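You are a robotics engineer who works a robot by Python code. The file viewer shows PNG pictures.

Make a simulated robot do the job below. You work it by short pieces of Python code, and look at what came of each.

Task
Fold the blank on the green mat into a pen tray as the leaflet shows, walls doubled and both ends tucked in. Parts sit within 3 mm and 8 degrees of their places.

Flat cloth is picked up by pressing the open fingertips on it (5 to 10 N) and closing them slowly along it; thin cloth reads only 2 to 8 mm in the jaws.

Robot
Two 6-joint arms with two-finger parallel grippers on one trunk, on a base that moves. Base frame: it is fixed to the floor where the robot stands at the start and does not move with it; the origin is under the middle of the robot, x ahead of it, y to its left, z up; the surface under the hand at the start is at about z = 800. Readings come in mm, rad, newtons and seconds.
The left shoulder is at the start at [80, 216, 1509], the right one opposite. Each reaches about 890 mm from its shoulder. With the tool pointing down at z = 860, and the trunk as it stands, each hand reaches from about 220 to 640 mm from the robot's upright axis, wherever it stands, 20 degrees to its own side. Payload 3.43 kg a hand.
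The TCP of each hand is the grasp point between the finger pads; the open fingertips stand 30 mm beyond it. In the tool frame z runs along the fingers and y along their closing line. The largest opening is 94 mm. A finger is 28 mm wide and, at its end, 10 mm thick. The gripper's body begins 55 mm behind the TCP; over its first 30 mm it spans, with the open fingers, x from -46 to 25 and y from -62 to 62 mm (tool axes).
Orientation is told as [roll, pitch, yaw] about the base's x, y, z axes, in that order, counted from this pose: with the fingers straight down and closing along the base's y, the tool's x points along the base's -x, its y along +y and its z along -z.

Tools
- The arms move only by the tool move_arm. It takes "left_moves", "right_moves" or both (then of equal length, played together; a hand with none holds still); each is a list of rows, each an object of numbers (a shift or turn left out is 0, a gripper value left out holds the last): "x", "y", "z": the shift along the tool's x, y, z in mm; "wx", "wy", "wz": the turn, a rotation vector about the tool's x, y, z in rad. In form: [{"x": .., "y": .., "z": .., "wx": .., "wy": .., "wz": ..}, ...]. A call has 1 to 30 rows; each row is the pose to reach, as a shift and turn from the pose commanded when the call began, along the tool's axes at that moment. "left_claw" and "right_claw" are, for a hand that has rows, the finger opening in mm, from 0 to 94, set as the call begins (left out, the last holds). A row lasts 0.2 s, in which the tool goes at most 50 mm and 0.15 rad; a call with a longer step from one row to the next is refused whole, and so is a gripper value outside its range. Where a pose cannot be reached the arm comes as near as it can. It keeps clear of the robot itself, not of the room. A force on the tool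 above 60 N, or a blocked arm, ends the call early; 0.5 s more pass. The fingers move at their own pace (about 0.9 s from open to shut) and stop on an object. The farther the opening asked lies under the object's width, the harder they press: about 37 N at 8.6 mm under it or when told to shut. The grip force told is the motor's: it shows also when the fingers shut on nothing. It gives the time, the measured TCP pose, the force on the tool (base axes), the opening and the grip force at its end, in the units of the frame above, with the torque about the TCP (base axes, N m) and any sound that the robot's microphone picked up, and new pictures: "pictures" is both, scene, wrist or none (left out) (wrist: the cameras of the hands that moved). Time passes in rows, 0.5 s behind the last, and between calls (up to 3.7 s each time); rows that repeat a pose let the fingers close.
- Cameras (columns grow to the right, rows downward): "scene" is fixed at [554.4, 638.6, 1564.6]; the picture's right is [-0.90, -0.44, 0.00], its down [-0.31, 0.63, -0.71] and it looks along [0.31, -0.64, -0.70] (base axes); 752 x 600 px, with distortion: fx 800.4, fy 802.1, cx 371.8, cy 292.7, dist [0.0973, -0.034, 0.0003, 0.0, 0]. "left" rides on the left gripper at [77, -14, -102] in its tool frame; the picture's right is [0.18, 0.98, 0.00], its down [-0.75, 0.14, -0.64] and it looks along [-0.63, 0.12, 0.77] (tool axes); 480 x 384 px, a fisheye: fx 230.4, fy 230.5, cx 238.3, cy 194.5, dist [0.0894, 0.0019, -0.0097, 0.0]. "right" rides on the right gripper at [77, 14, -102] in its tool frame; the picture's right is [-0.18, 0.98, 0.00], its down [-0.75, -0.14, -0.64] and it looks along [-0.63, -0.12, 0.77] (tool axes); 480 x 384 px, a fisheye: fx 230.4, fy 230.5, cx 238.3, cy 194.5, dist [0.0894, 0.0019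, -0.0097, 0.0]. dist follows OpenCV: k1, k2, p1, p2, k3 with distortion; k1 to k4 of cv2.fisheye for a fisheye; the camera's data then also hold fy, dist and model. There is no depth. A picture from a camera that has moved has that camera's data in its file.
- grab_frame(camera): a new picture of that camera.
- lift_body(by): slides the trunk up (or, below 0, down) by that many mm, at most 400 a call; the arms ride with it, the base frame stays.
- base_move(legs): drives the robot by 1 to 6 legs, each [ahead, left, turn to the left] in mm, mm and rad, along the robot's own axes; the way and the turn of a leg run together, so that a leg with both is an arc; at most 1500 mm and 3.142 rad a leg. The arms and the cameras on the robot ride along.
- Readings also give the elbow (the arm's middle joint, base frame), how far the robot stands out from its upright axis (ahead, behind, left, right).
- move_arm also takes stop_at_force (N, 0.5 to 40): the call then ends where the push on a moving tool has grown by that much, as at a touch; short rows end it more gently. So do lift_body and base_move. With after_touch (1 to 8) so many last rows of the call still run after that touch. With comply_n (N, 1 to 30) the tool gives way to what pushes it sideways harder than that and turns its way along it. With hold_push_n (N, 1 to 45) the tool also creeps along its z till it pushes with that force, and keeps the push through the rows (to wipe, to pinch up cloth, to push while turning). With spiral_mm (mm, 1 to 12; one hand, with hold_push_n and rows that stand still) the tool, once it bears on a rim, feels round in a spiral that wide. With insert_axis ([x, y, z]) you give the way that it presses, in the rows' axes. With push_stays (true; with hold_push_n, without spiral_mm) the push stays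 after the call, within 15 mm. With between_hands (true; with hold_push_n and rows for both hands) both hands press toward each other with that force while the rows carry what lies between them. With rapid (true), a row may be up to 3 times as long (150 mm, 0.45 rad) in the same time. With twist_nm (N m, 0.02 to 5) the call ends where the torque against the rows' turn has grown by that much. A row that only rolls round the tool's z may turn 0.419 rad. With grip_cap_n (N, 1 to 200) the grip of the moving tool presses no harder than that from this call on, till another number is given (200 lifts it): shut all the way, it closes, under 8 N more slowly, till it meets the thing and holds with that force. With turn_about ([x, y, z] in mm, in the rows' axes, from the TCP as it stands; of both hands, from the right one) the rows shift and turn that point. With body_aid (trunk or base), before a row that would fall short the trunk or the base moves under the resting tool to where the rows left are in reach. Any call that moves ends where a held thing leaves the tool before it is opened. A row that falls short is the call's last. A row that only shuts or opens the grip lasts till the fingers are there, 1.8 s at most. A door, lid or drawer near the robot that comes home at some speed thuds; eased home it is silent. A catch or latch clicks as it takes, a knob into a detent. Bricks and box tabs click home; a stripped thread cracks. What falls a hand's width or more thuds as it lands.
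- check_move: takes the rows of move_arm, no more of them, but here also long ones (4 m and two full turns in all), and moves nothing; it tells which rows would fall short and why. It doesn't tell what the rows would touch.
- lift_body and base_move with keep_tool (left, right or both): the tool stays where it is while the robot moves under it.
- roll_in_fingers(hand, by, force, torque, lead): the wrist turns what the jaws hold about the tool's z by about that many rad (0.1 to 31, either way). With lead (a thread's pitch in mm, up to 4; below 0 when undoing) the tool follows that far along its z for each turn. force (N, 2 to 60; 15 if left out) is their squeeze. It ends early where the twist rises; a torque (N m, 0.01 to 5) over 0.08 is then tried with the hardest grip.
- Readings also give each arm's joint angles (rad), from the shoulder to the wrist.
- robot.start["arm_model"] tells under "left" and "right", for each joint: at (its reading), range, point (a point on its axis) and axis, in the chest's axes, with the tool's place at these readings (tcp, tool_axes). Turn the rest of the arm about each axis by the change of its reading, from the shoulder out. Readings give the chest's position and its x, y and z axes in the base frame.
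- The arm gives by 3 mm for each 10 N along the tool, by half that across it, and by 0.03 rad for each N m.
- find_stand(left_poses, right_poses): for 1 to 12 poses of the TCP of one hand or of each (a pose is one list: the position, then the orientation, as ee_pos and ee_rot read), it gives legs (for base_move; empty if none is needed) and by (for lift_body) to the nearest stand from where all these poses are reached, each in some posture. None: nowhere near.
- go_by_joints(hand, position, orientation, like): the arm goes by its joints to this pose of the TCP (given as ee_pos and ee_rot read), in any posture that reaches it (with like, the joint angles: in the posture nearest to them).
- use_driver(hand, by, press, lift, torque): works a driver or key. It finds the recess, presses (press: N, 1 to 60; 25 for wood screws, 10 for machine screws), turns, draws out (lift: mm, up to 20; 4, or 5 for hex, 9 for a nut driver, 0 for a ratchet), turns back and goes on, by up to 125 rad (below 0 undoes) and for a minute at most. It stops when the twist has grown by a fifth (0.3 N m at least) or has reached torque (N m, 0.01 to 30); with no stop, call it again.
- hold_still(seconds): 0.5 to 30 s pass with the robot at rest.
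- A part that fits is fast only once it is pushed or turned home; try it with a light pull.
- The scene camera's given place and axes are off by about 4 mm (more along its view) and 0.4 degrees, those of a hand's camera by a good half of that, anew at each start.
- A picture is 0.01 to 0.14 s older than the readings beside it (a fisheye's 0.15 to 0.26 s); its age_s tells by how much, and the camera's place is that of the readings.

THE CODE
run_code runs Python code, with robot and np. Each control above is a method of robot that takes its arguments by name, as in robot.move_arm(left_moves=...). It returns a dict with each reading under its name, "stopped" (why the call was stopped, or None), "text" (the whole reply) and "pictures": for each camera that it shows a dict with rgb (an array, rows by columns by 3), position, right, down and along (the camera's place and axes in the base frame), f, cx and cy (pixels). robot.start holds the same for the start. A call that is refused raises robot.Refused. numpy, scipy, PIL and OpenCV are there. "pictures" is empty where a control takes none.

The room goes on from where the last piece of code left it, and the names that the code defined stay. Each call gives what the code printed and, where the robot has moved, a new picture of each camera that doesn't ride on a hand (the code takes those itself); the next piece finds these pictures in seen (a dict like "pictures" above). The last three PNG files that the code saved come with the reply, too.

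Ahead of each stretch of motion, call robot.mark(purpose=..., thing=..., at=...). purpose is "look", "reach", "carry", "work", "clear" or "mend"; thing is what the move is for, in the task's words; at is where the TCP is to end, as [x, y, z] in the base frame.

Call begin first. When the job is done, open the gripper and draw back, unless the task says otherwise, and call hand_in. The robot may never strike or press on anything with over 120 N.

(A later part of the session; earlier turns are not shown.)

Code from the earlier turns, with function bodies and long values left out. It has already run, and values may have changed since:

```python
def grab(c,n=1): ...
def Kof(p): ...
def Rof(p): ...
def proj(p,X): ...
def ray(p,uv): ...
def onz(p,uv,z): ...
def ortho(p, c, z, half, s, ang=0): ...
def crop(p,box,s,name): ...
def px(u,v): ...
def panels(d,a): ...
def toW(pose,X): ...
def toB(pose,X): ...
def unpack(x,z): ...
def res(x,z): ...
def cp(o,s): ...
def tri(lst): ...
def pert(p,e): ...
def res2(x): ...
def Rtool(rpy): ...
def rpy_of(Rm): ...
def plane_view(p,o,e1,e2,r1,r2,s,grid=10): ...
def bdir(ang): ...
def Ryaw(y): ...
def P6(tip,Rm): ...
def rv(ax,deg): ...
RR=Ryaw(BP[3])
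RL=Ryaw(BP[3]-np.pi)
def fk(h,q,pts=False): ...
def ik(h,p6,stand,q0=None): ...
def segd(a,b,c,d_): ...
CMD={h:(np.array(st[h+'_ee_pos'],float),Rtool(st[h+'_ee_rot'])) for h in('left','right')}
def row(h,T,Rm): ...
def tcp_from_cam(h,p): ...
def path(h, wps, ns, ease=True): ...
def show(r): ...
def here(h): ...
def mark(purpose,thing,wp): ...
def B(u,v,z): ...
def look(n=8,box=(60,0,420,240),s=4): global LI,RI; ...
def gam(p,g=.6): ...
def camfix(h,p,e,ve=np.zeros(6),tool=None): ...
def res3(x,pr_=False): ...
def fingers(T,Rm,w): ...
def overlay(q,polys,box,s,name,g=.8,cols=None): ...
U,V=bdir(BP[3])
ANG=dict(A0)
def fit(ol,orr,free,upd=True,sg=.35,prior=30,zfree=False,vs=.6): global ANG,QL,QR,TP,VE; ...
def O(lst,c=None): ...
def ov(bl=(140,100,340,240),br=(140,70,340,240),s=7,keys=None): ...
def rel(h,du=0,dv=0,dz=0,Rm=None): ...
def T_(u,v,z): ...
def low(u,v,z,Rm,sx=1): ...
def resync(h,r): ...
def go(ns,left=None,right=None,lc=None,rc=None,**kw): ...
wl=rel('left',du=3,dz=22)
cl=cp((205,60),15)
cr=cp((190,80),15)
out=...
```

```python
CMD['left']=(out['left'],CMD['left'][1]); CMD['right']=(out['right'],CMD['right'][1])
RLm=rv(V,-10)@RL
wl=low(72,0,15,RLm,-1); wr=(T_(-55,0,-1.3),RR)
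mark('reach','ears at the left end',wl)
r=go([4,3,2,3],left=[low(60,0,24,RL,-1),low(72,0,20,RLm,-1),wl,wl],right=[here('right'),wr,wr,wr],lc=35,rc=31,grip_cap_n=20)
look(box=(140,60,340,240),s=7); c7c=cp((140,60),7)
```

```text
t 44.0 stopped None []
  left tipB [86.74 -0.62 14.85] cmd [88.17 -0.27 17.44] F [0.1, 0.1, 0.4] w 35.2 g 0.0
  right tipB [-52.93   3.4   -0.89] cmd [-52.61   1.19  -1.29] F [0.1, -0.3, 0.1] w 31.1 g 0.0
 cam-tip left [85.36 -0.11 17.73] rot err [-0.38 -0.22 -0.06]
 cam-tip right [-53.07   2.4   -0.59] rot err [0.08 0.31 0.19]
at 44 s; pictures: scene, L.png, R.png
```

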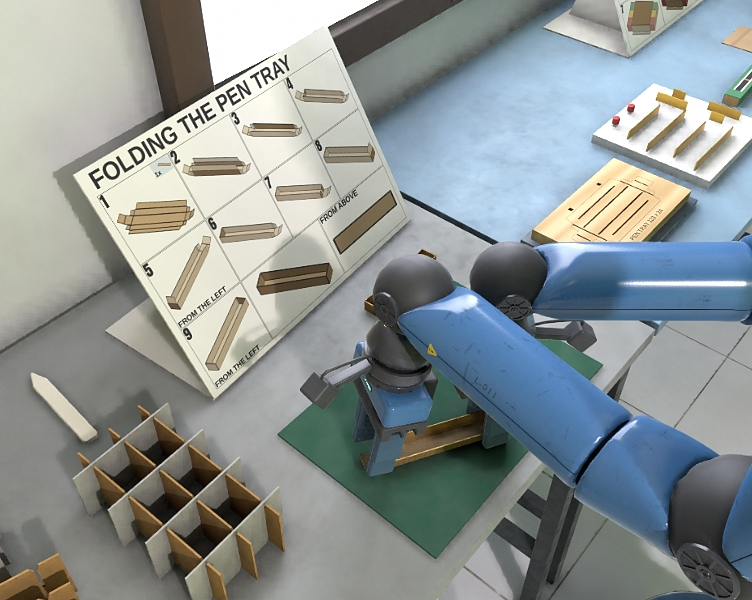

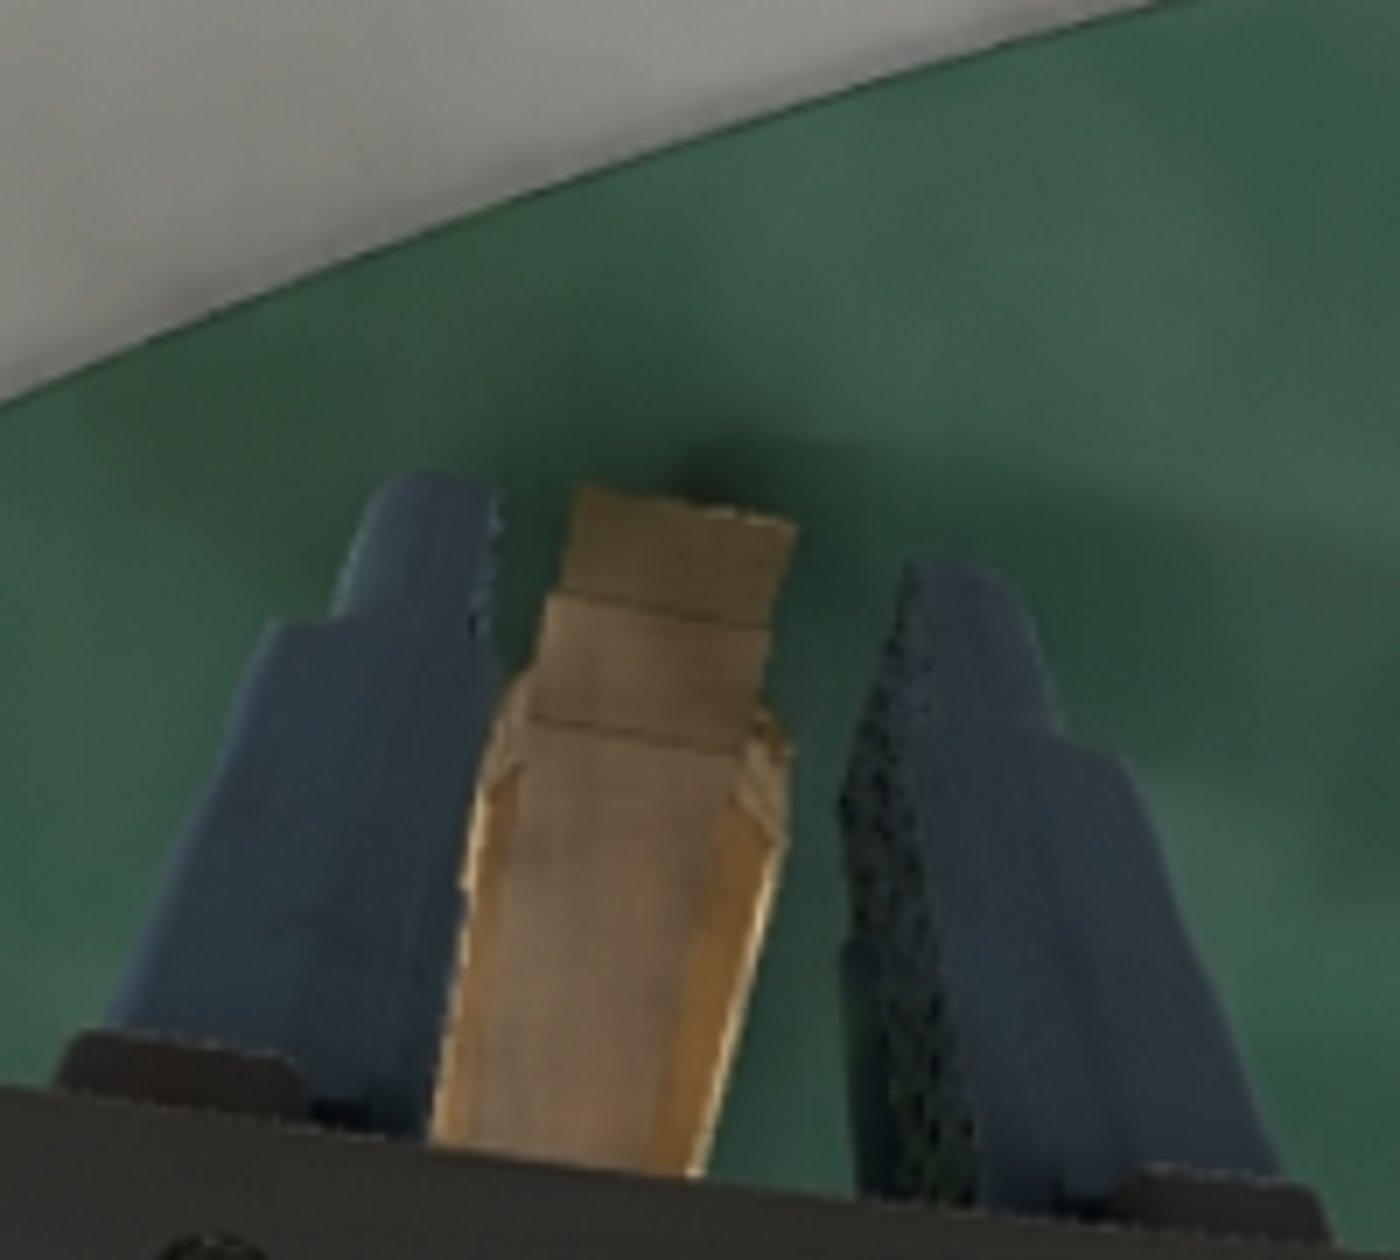

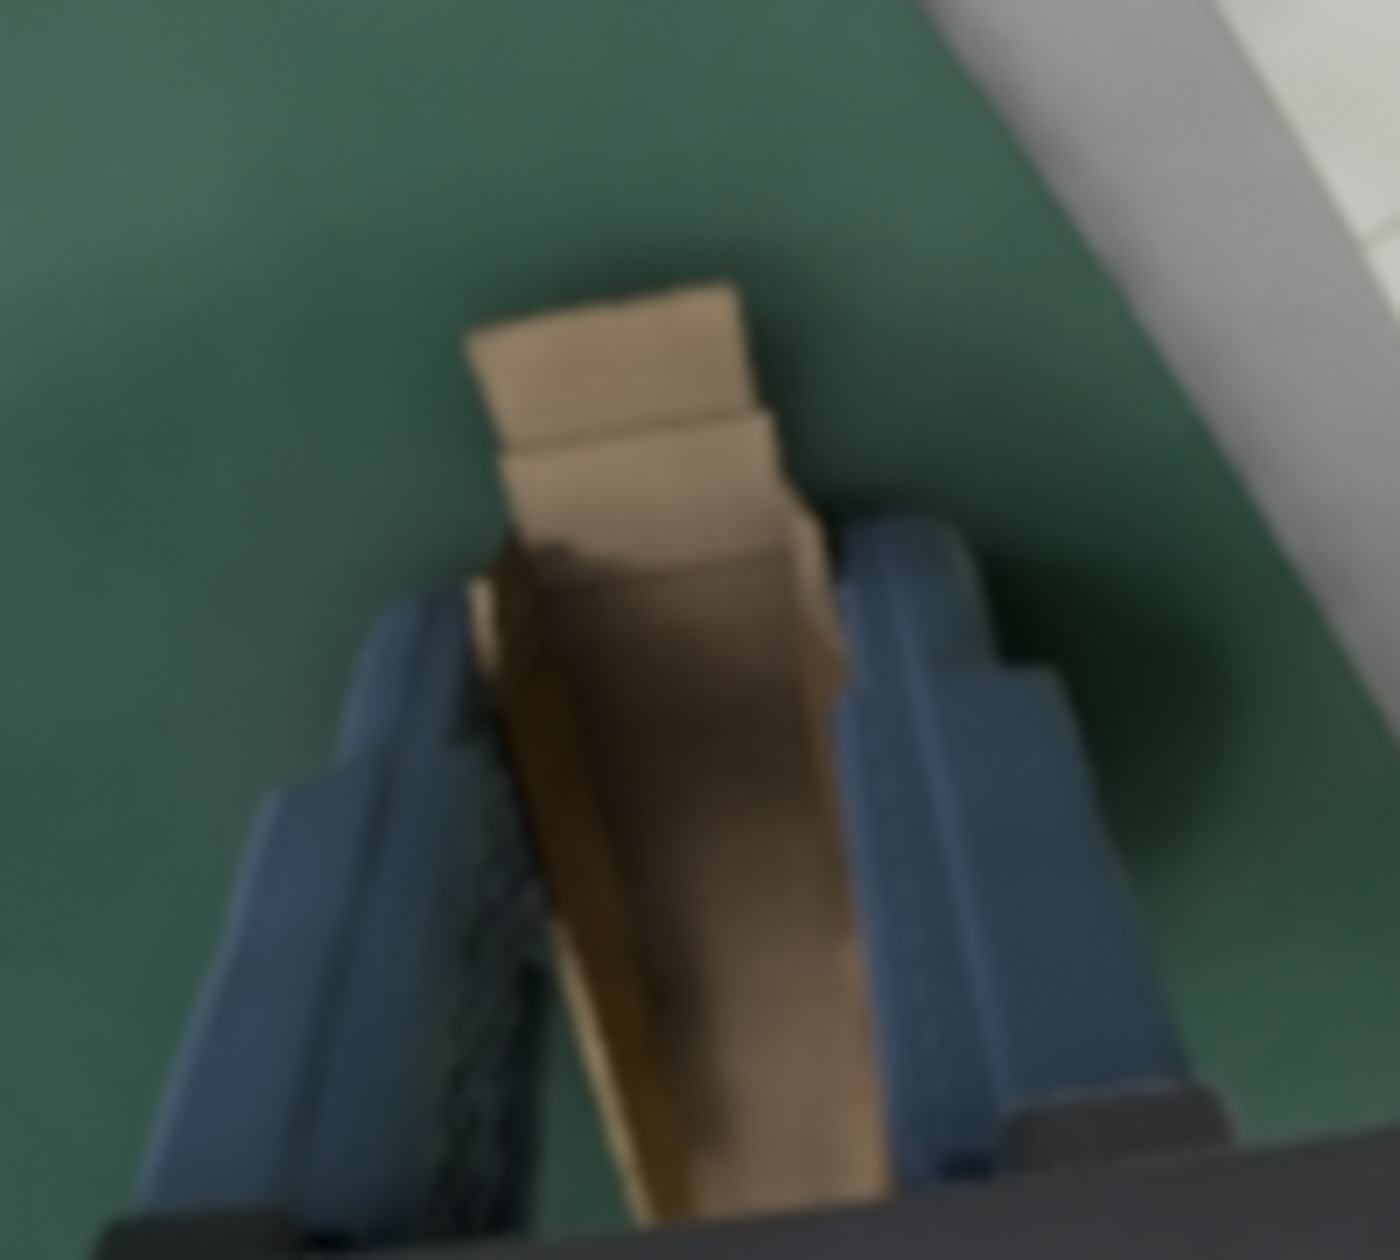

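```python
ANG.update(wN=1.35,wF=1.35)
out=fit(O([('iA',2,580,480),('iA',3,800,521),('wA',2,548,592),('wA',3,773,627),('floor',3,527,715),('floor',0,747,755),('iF',(0,1),699,1165),('iN',(0,1),434,1130),('wF',3,788,832)],c7c),
O([('iB',3,464,335),('iB',2,736,281),('wB',3,498,457),('wB',2,772,409),('floor',1,537,595),('floor',2,794,550),('iF',(0,1),645,1215)],c7c),['wN','wF'])
CMD['left']=(out['left'],CMD['left'][1])
RL3=rv(V,-3)@RL
wl=low(57,0,8.5,RL3,-1)
mark('reach','long walls of the blank',wl)
r=go([4,2],left=[wl,wl],lc=38)
look(box=(140,60,340,240),s=7)
```

```text
off left wF 3 [-0.15 -1.88]
tray [716.03 125.88 804.29] inB [ 2.07  2.12 -0.  ] yaw 45.91 {'wN': (78.6, 1.2), 'wF': (78.4, 0.7)}
  left tip in tray [83.23 -0.9  17.51] cmd [86.12 -1.09 17.44] dv [-0.11 -0.01 -0.22]
  right tip in tray [-55.05  -0.62  -0.13] cmd [-54.66  -1.76  -1.29] dv [0.11 0.01 0.46]
t 45.3 stopped None []
  left tipB [75.84  0.07  6.96] cmd [73.05  1.24  9.23] F [0.7, 0.8, 1.1] w 37.7 g 0.0
  right tipB [-52.79   3.25  -0.99] cmd [-52.61   1.19  -1.29] F [0.0, 0.0, 0.0] w 31.1 g 0.0
 cam-tip left [73.07 -1.4   7.59] rot err [-0.09  0.37 -0.02]
 cam-tip right [-52.95   2.28  -0.6 ] rot err [0.07 0.32 0.19]
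at 45 s; pictures: scene, L.png, R.png
```

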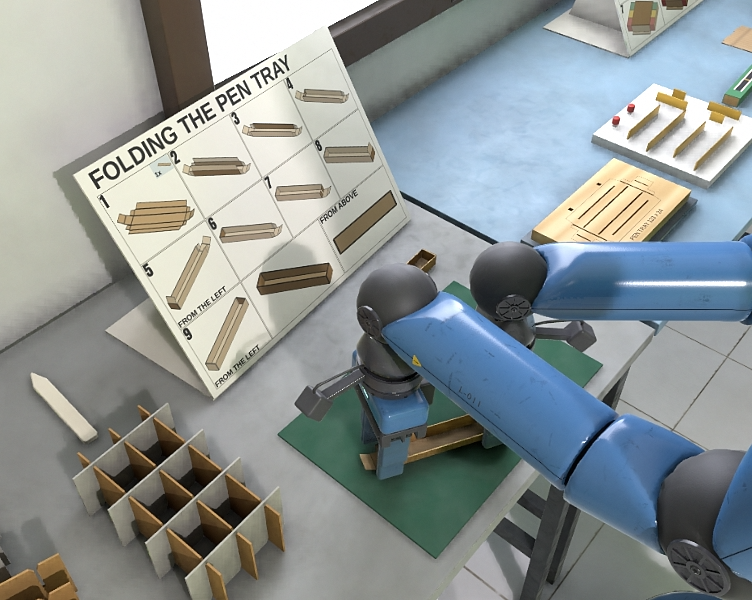

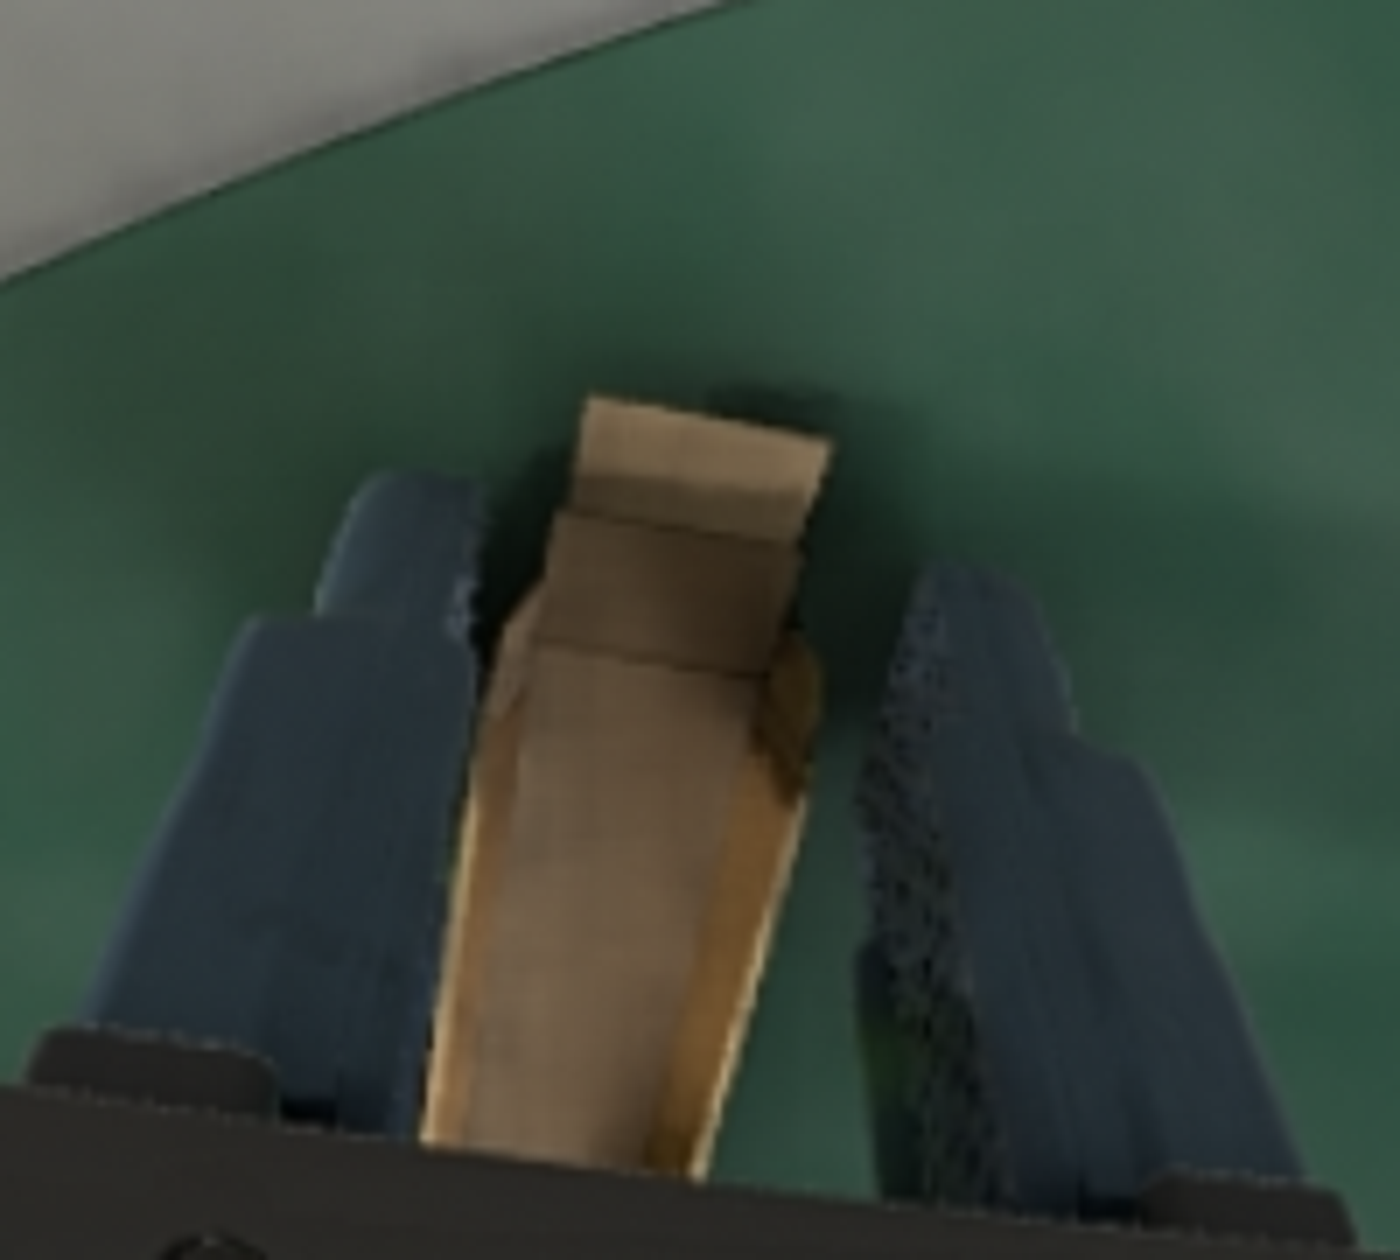

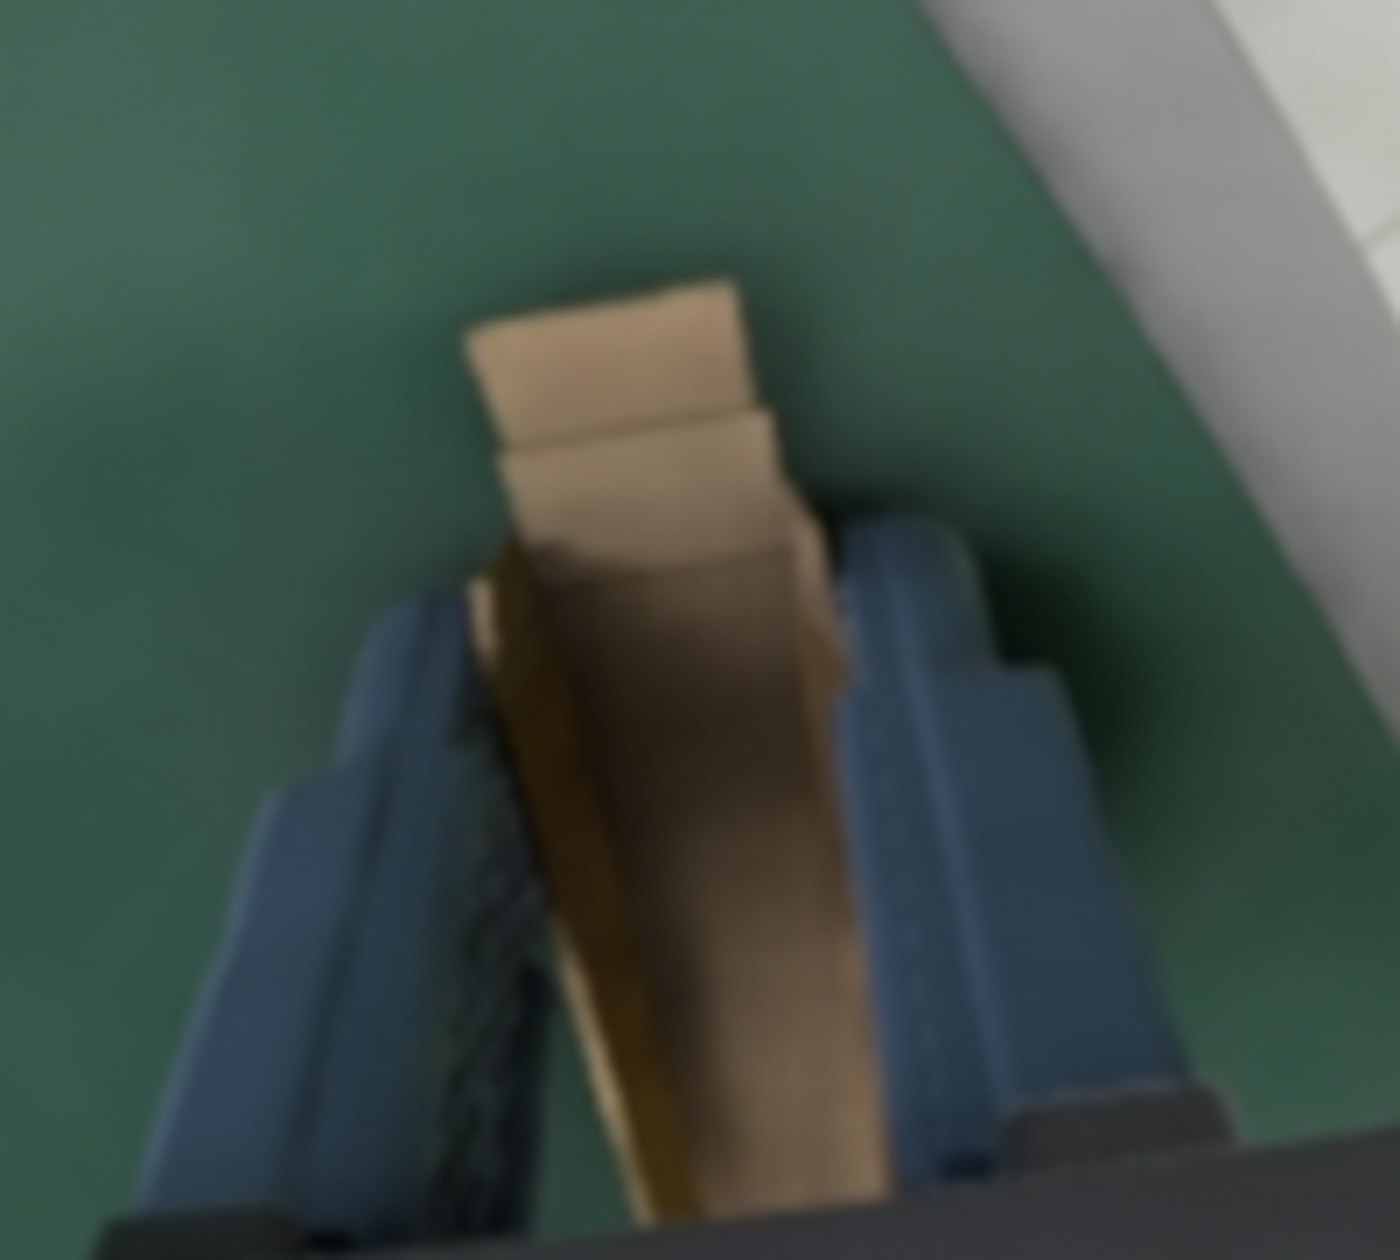

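```python
wr=rel('right',dv=.6,dz=-1.0)
mark('work','tray',wr)
r=go([1,7],right=[wr,wr],rc=22.5,grip_cap_n=4)
look(box=(140,60,340,240),s=7)
```

```text
t 47.0 stopped None []
  left tipB [75.63  0.29  7.06] cmd [73.05  1.24  9.23] F [0.4, -0.3, 0.8] w 37.7 g 0.0
  right tipB [-53.11   1.99  -0.49] cmd [-52.61   1.79  -2.29] F [-0.3, 0.2, 1.2] w 24.3 g 4.5
 cam-tip left [72.92 -1.18  7.66] rot err [-0.1   0.4  -0.01]
 cam-tip right [-53.63   2.6   -0.68] rot err [-0.03  0.44  0.14]
at 47 s; pictures: scene, L.png, R.png
```

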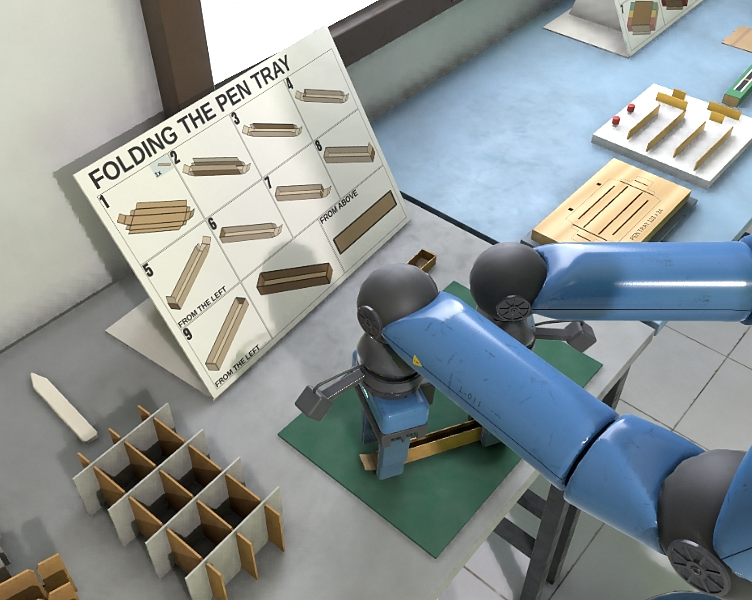

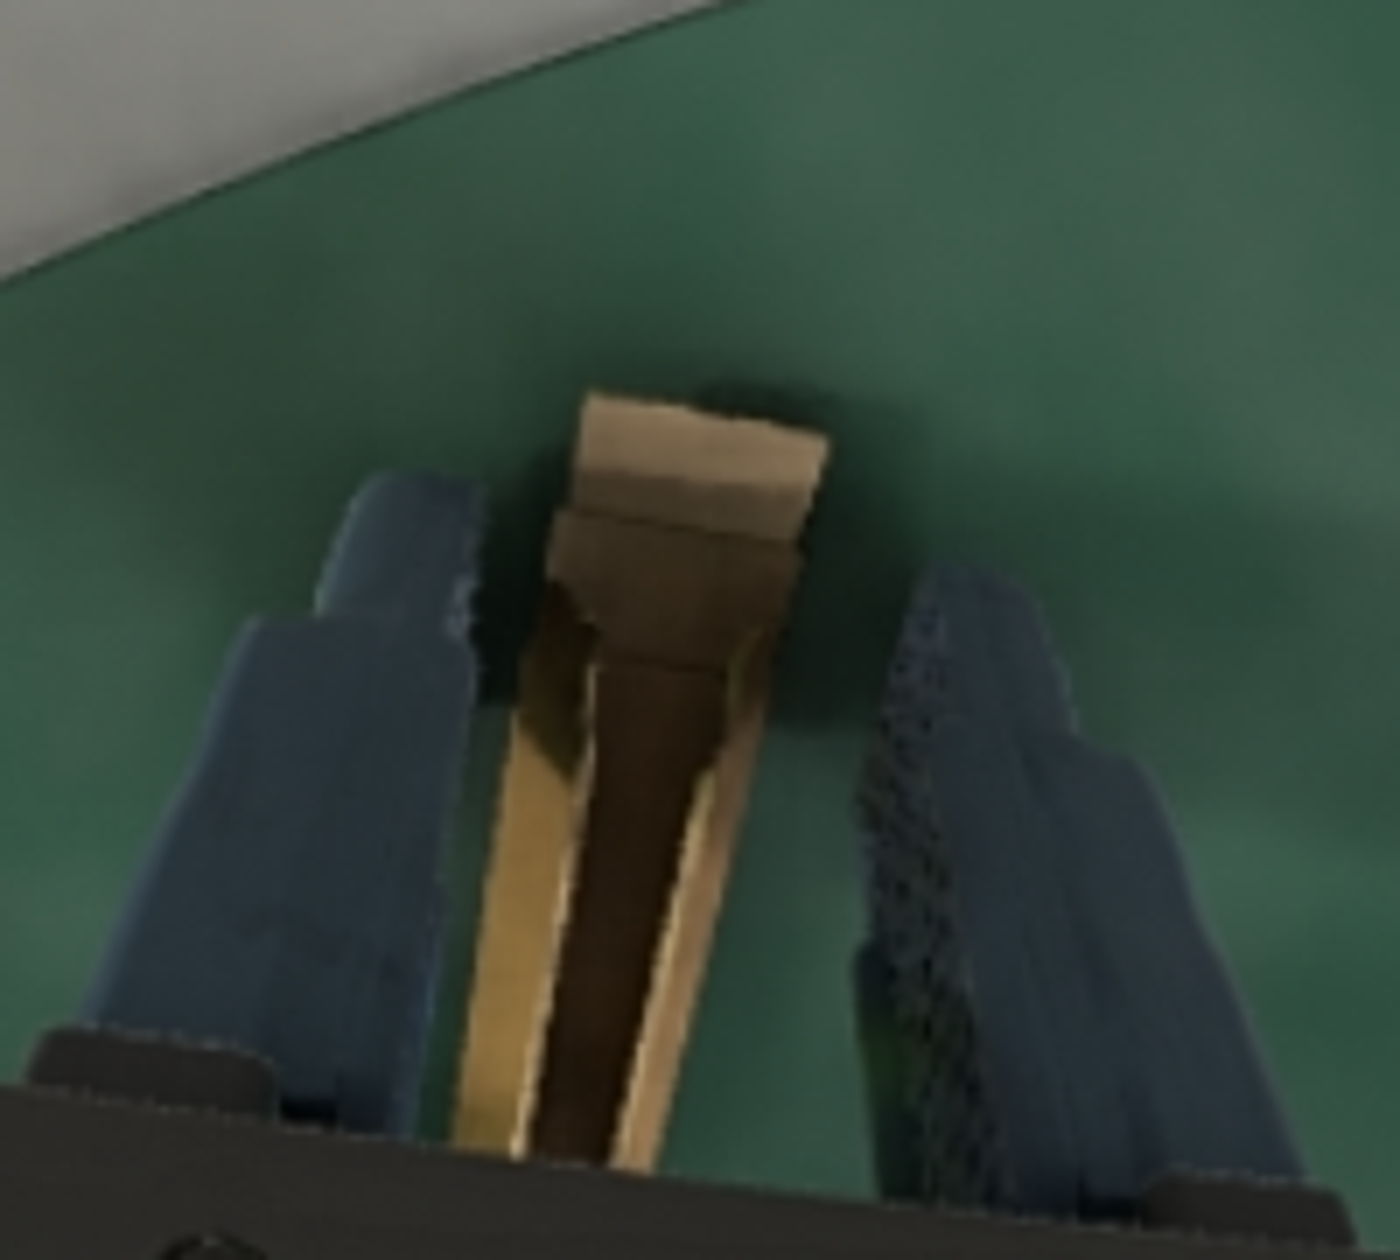

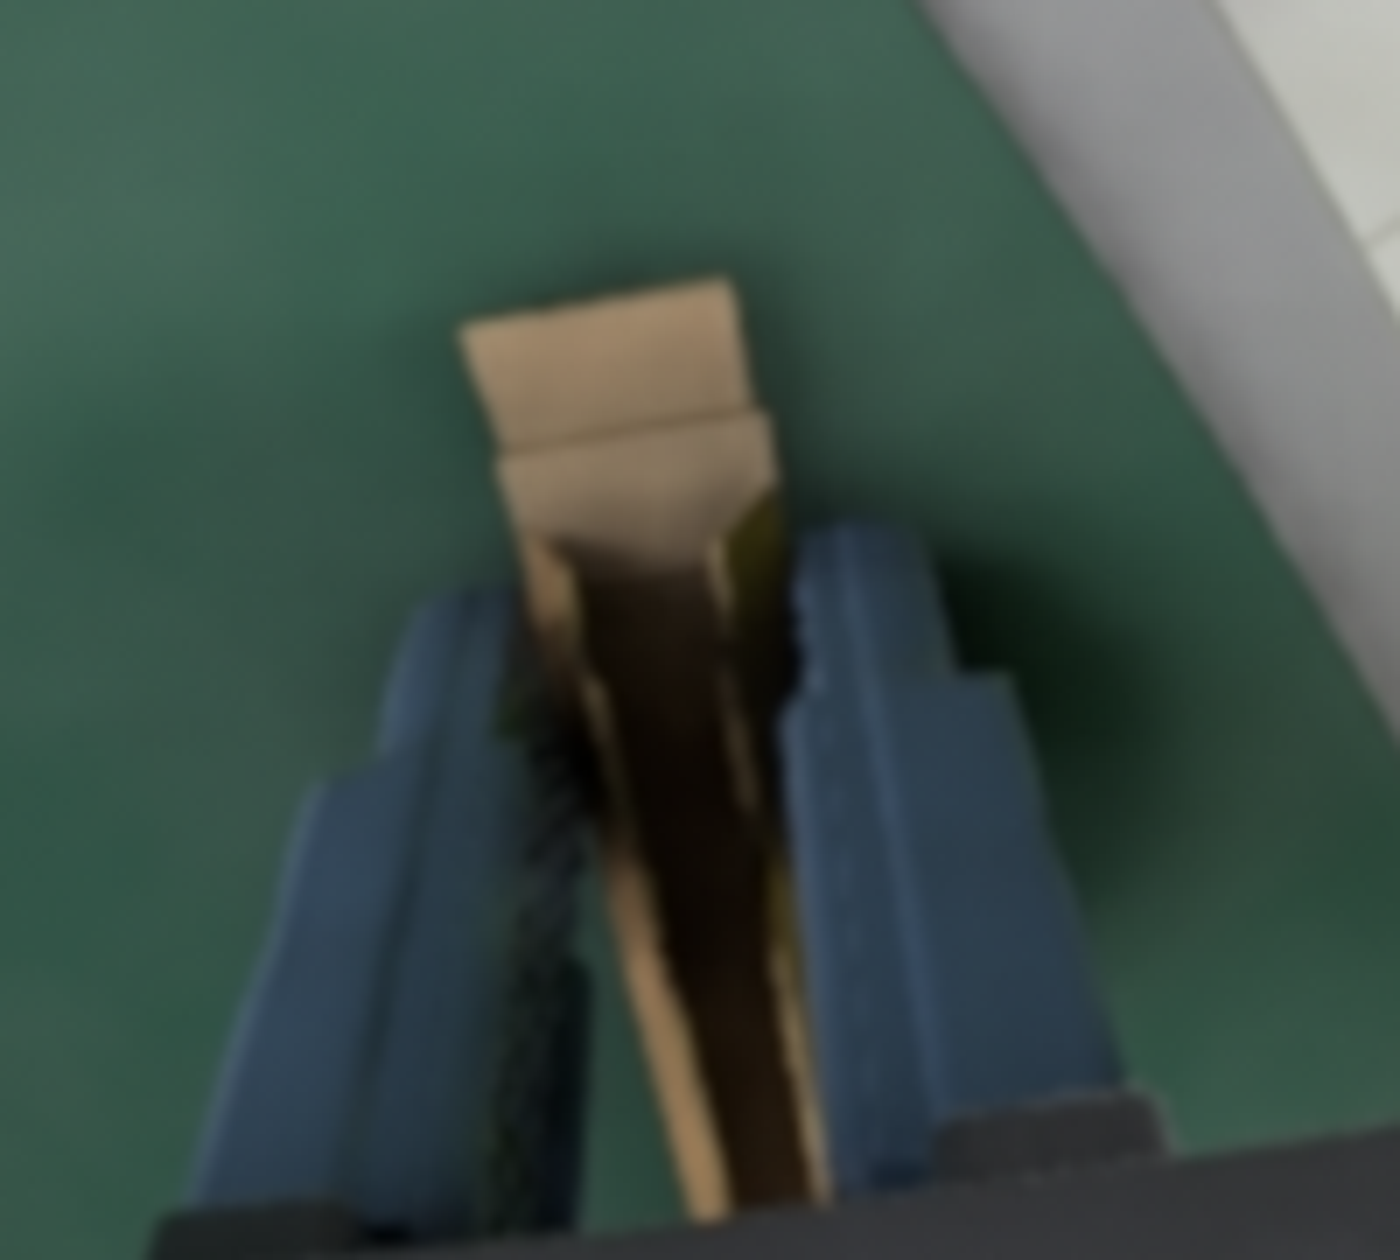

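```python
ANG.update(wN=1.95,wF=1.95)
out=fit(O([('iA',2,588,389),('iA',3,832,433),('wA',2,555,508),('wA',3,804,546),('floor',(2,3),457,1135),('floor',(0,1),648,1160),('iF',(0,1),620,1150),('iN',(0,1),520,1145)],c7c),
O([('iB',3,457,326),('iB',2,731,273),('wB',3,494,457),('wB',2,769,409),('iF',(0,1),720,1205),('iN',(0,1),820,1190)],c7c),['wN','wF'])
mark('work','long walls of the blank',here('right'))
r=go([6],right=[here('right')],rc=36,grip_cap_n=20)
look(box=(140,60,340,240),s=7)
```

```text
off left wA 2 [-0.4  -1.31]
tray [715.46 125.   804.29] inB [ 1.05  1.94 -0.  ] yaw 46.02 {'wN': (118.1, 0.9), 'wF': (110.7, 0.8)}
  left tip in tray [71.74 -1.81  8.2 ] cmd [72.01  0.25  9.24] dv [-0.38  0.12  0.53]
  right tip in tray [-54.5   -0.42  -0.51] cmd [-53.65  -0.86  -2.29] dv [ 0.38 -0.12  0.17]
t 48.8 stopped None []
  left tipB [75.7   0.36  7.06] cmd [73.05  1.24  9.23] F [-1.2, 0.1, 0.5] w 37.7 g 0.1
  right tipB [-53.05   1.92  -0.49] cmd [-52.61   1.79  -2.29] F [0.4, 0.7, 1.1] w 35.7 g 0.0
 cam-tip left [72.92 -1.18  7.66] rot err [-0.1   0.4  -0.01]
 cam-tip right [-53.53   2.48  -0.76] rot err [-0.01  0.42  0.14]
at 49 s; pictures: scene, L.png, R.png
```

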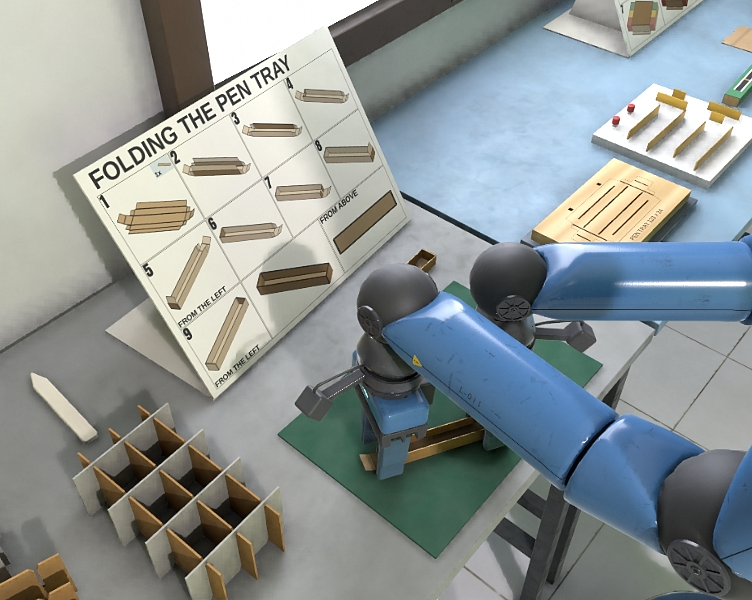

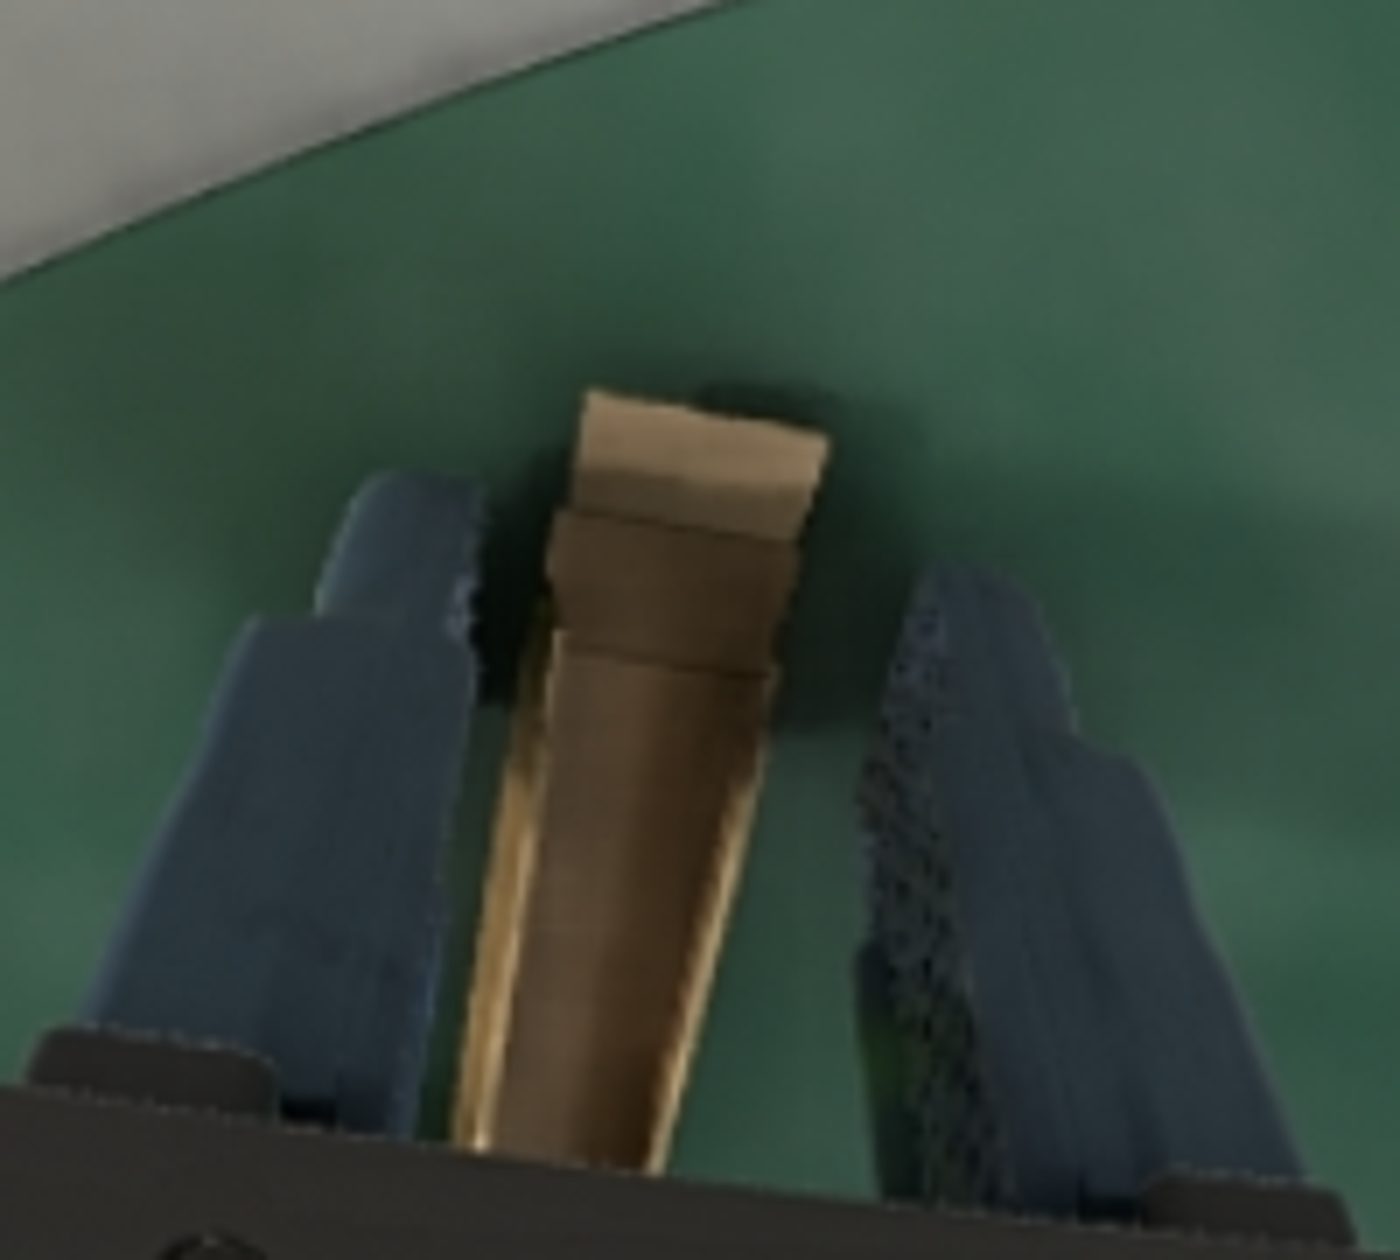

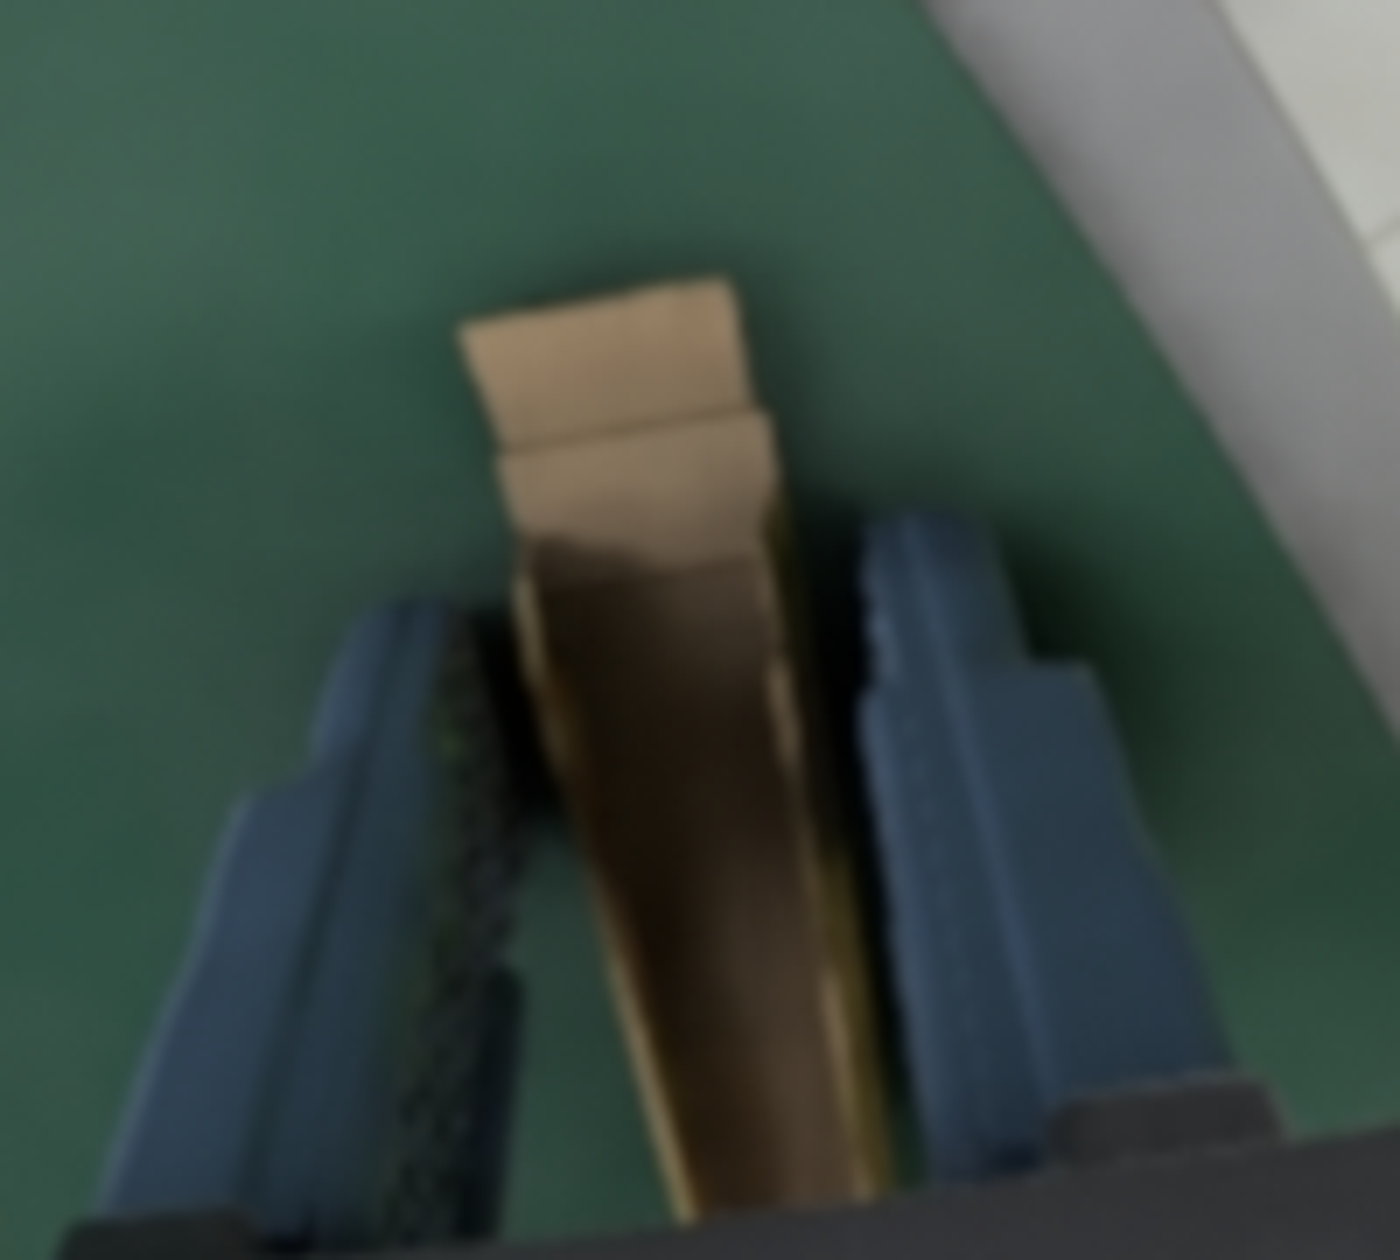

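```python
ANG.update(wN=1.7,wF=1.7)
out=fit(O([('iA',2,588,388),('iA',3,832,433),('wA',2,555,506),('wA',3,804,546),('floor',(2,3),457,1135),('iF',(0,1),655,1160),('iN',(0,1),481,1140)],c7c),
O([('iB',3,457,326),('iB',2,731,273),('wB',3,494,457),('wB',2,769,409),('iF',(0,1),685,1210),('iN',(0,1),863,1190)],c7c),['wN','wF'])
CMD['left']=(out['left'],CMD['left'][1])
wl=low(69.8,0,9,RLm,-1)
mark('reach','ears at the left end',wl)
r=go([6,3],left=[wl,wl],lc=32)
look(box=(140,60,340,240),s=7)
```

```text
off left wA 2 [-0.4  -1.07]
tray [715.52 125.01 804.29] inB [ 1.09  1.9  -0.  ] yaw 46.08 {'wN': (100.5, 0.8), 'wF': (96.2, 0.8)}
  left tip in tray [71.7  -1.81  8.22] cmd [71.96  0.21  9.24] dv [-0.4   0.16  0.55]
  right tip in tray [-54.46  -0.49  -0.6 ] cmd [-53.7   -0.77  -2.29] dv [ 0.4  -0.16  0.16]
t 50.9 stopped None []
  left tipB [86.99  2.5  11.17] cmd [84.68  1.03 11.43] F [0.2, 0.1, -0.3] w 32.9 g 0.0
  right tipB [-53.05   1.92  -0.49] cmd [-52.61   1.79  -2.29] F [-1.1, -0.3, 1.7] w 35.7 g 0.0
 cam-tip left [84.79  2.88 13.08] rot err [-0.09  0.06  0.  ]
 cam-tip right [-53.54   2.48  -0.76] rot err [-0.01  0.43  0.14]
at 51 s; pictures: scene, L.png, R.png
```

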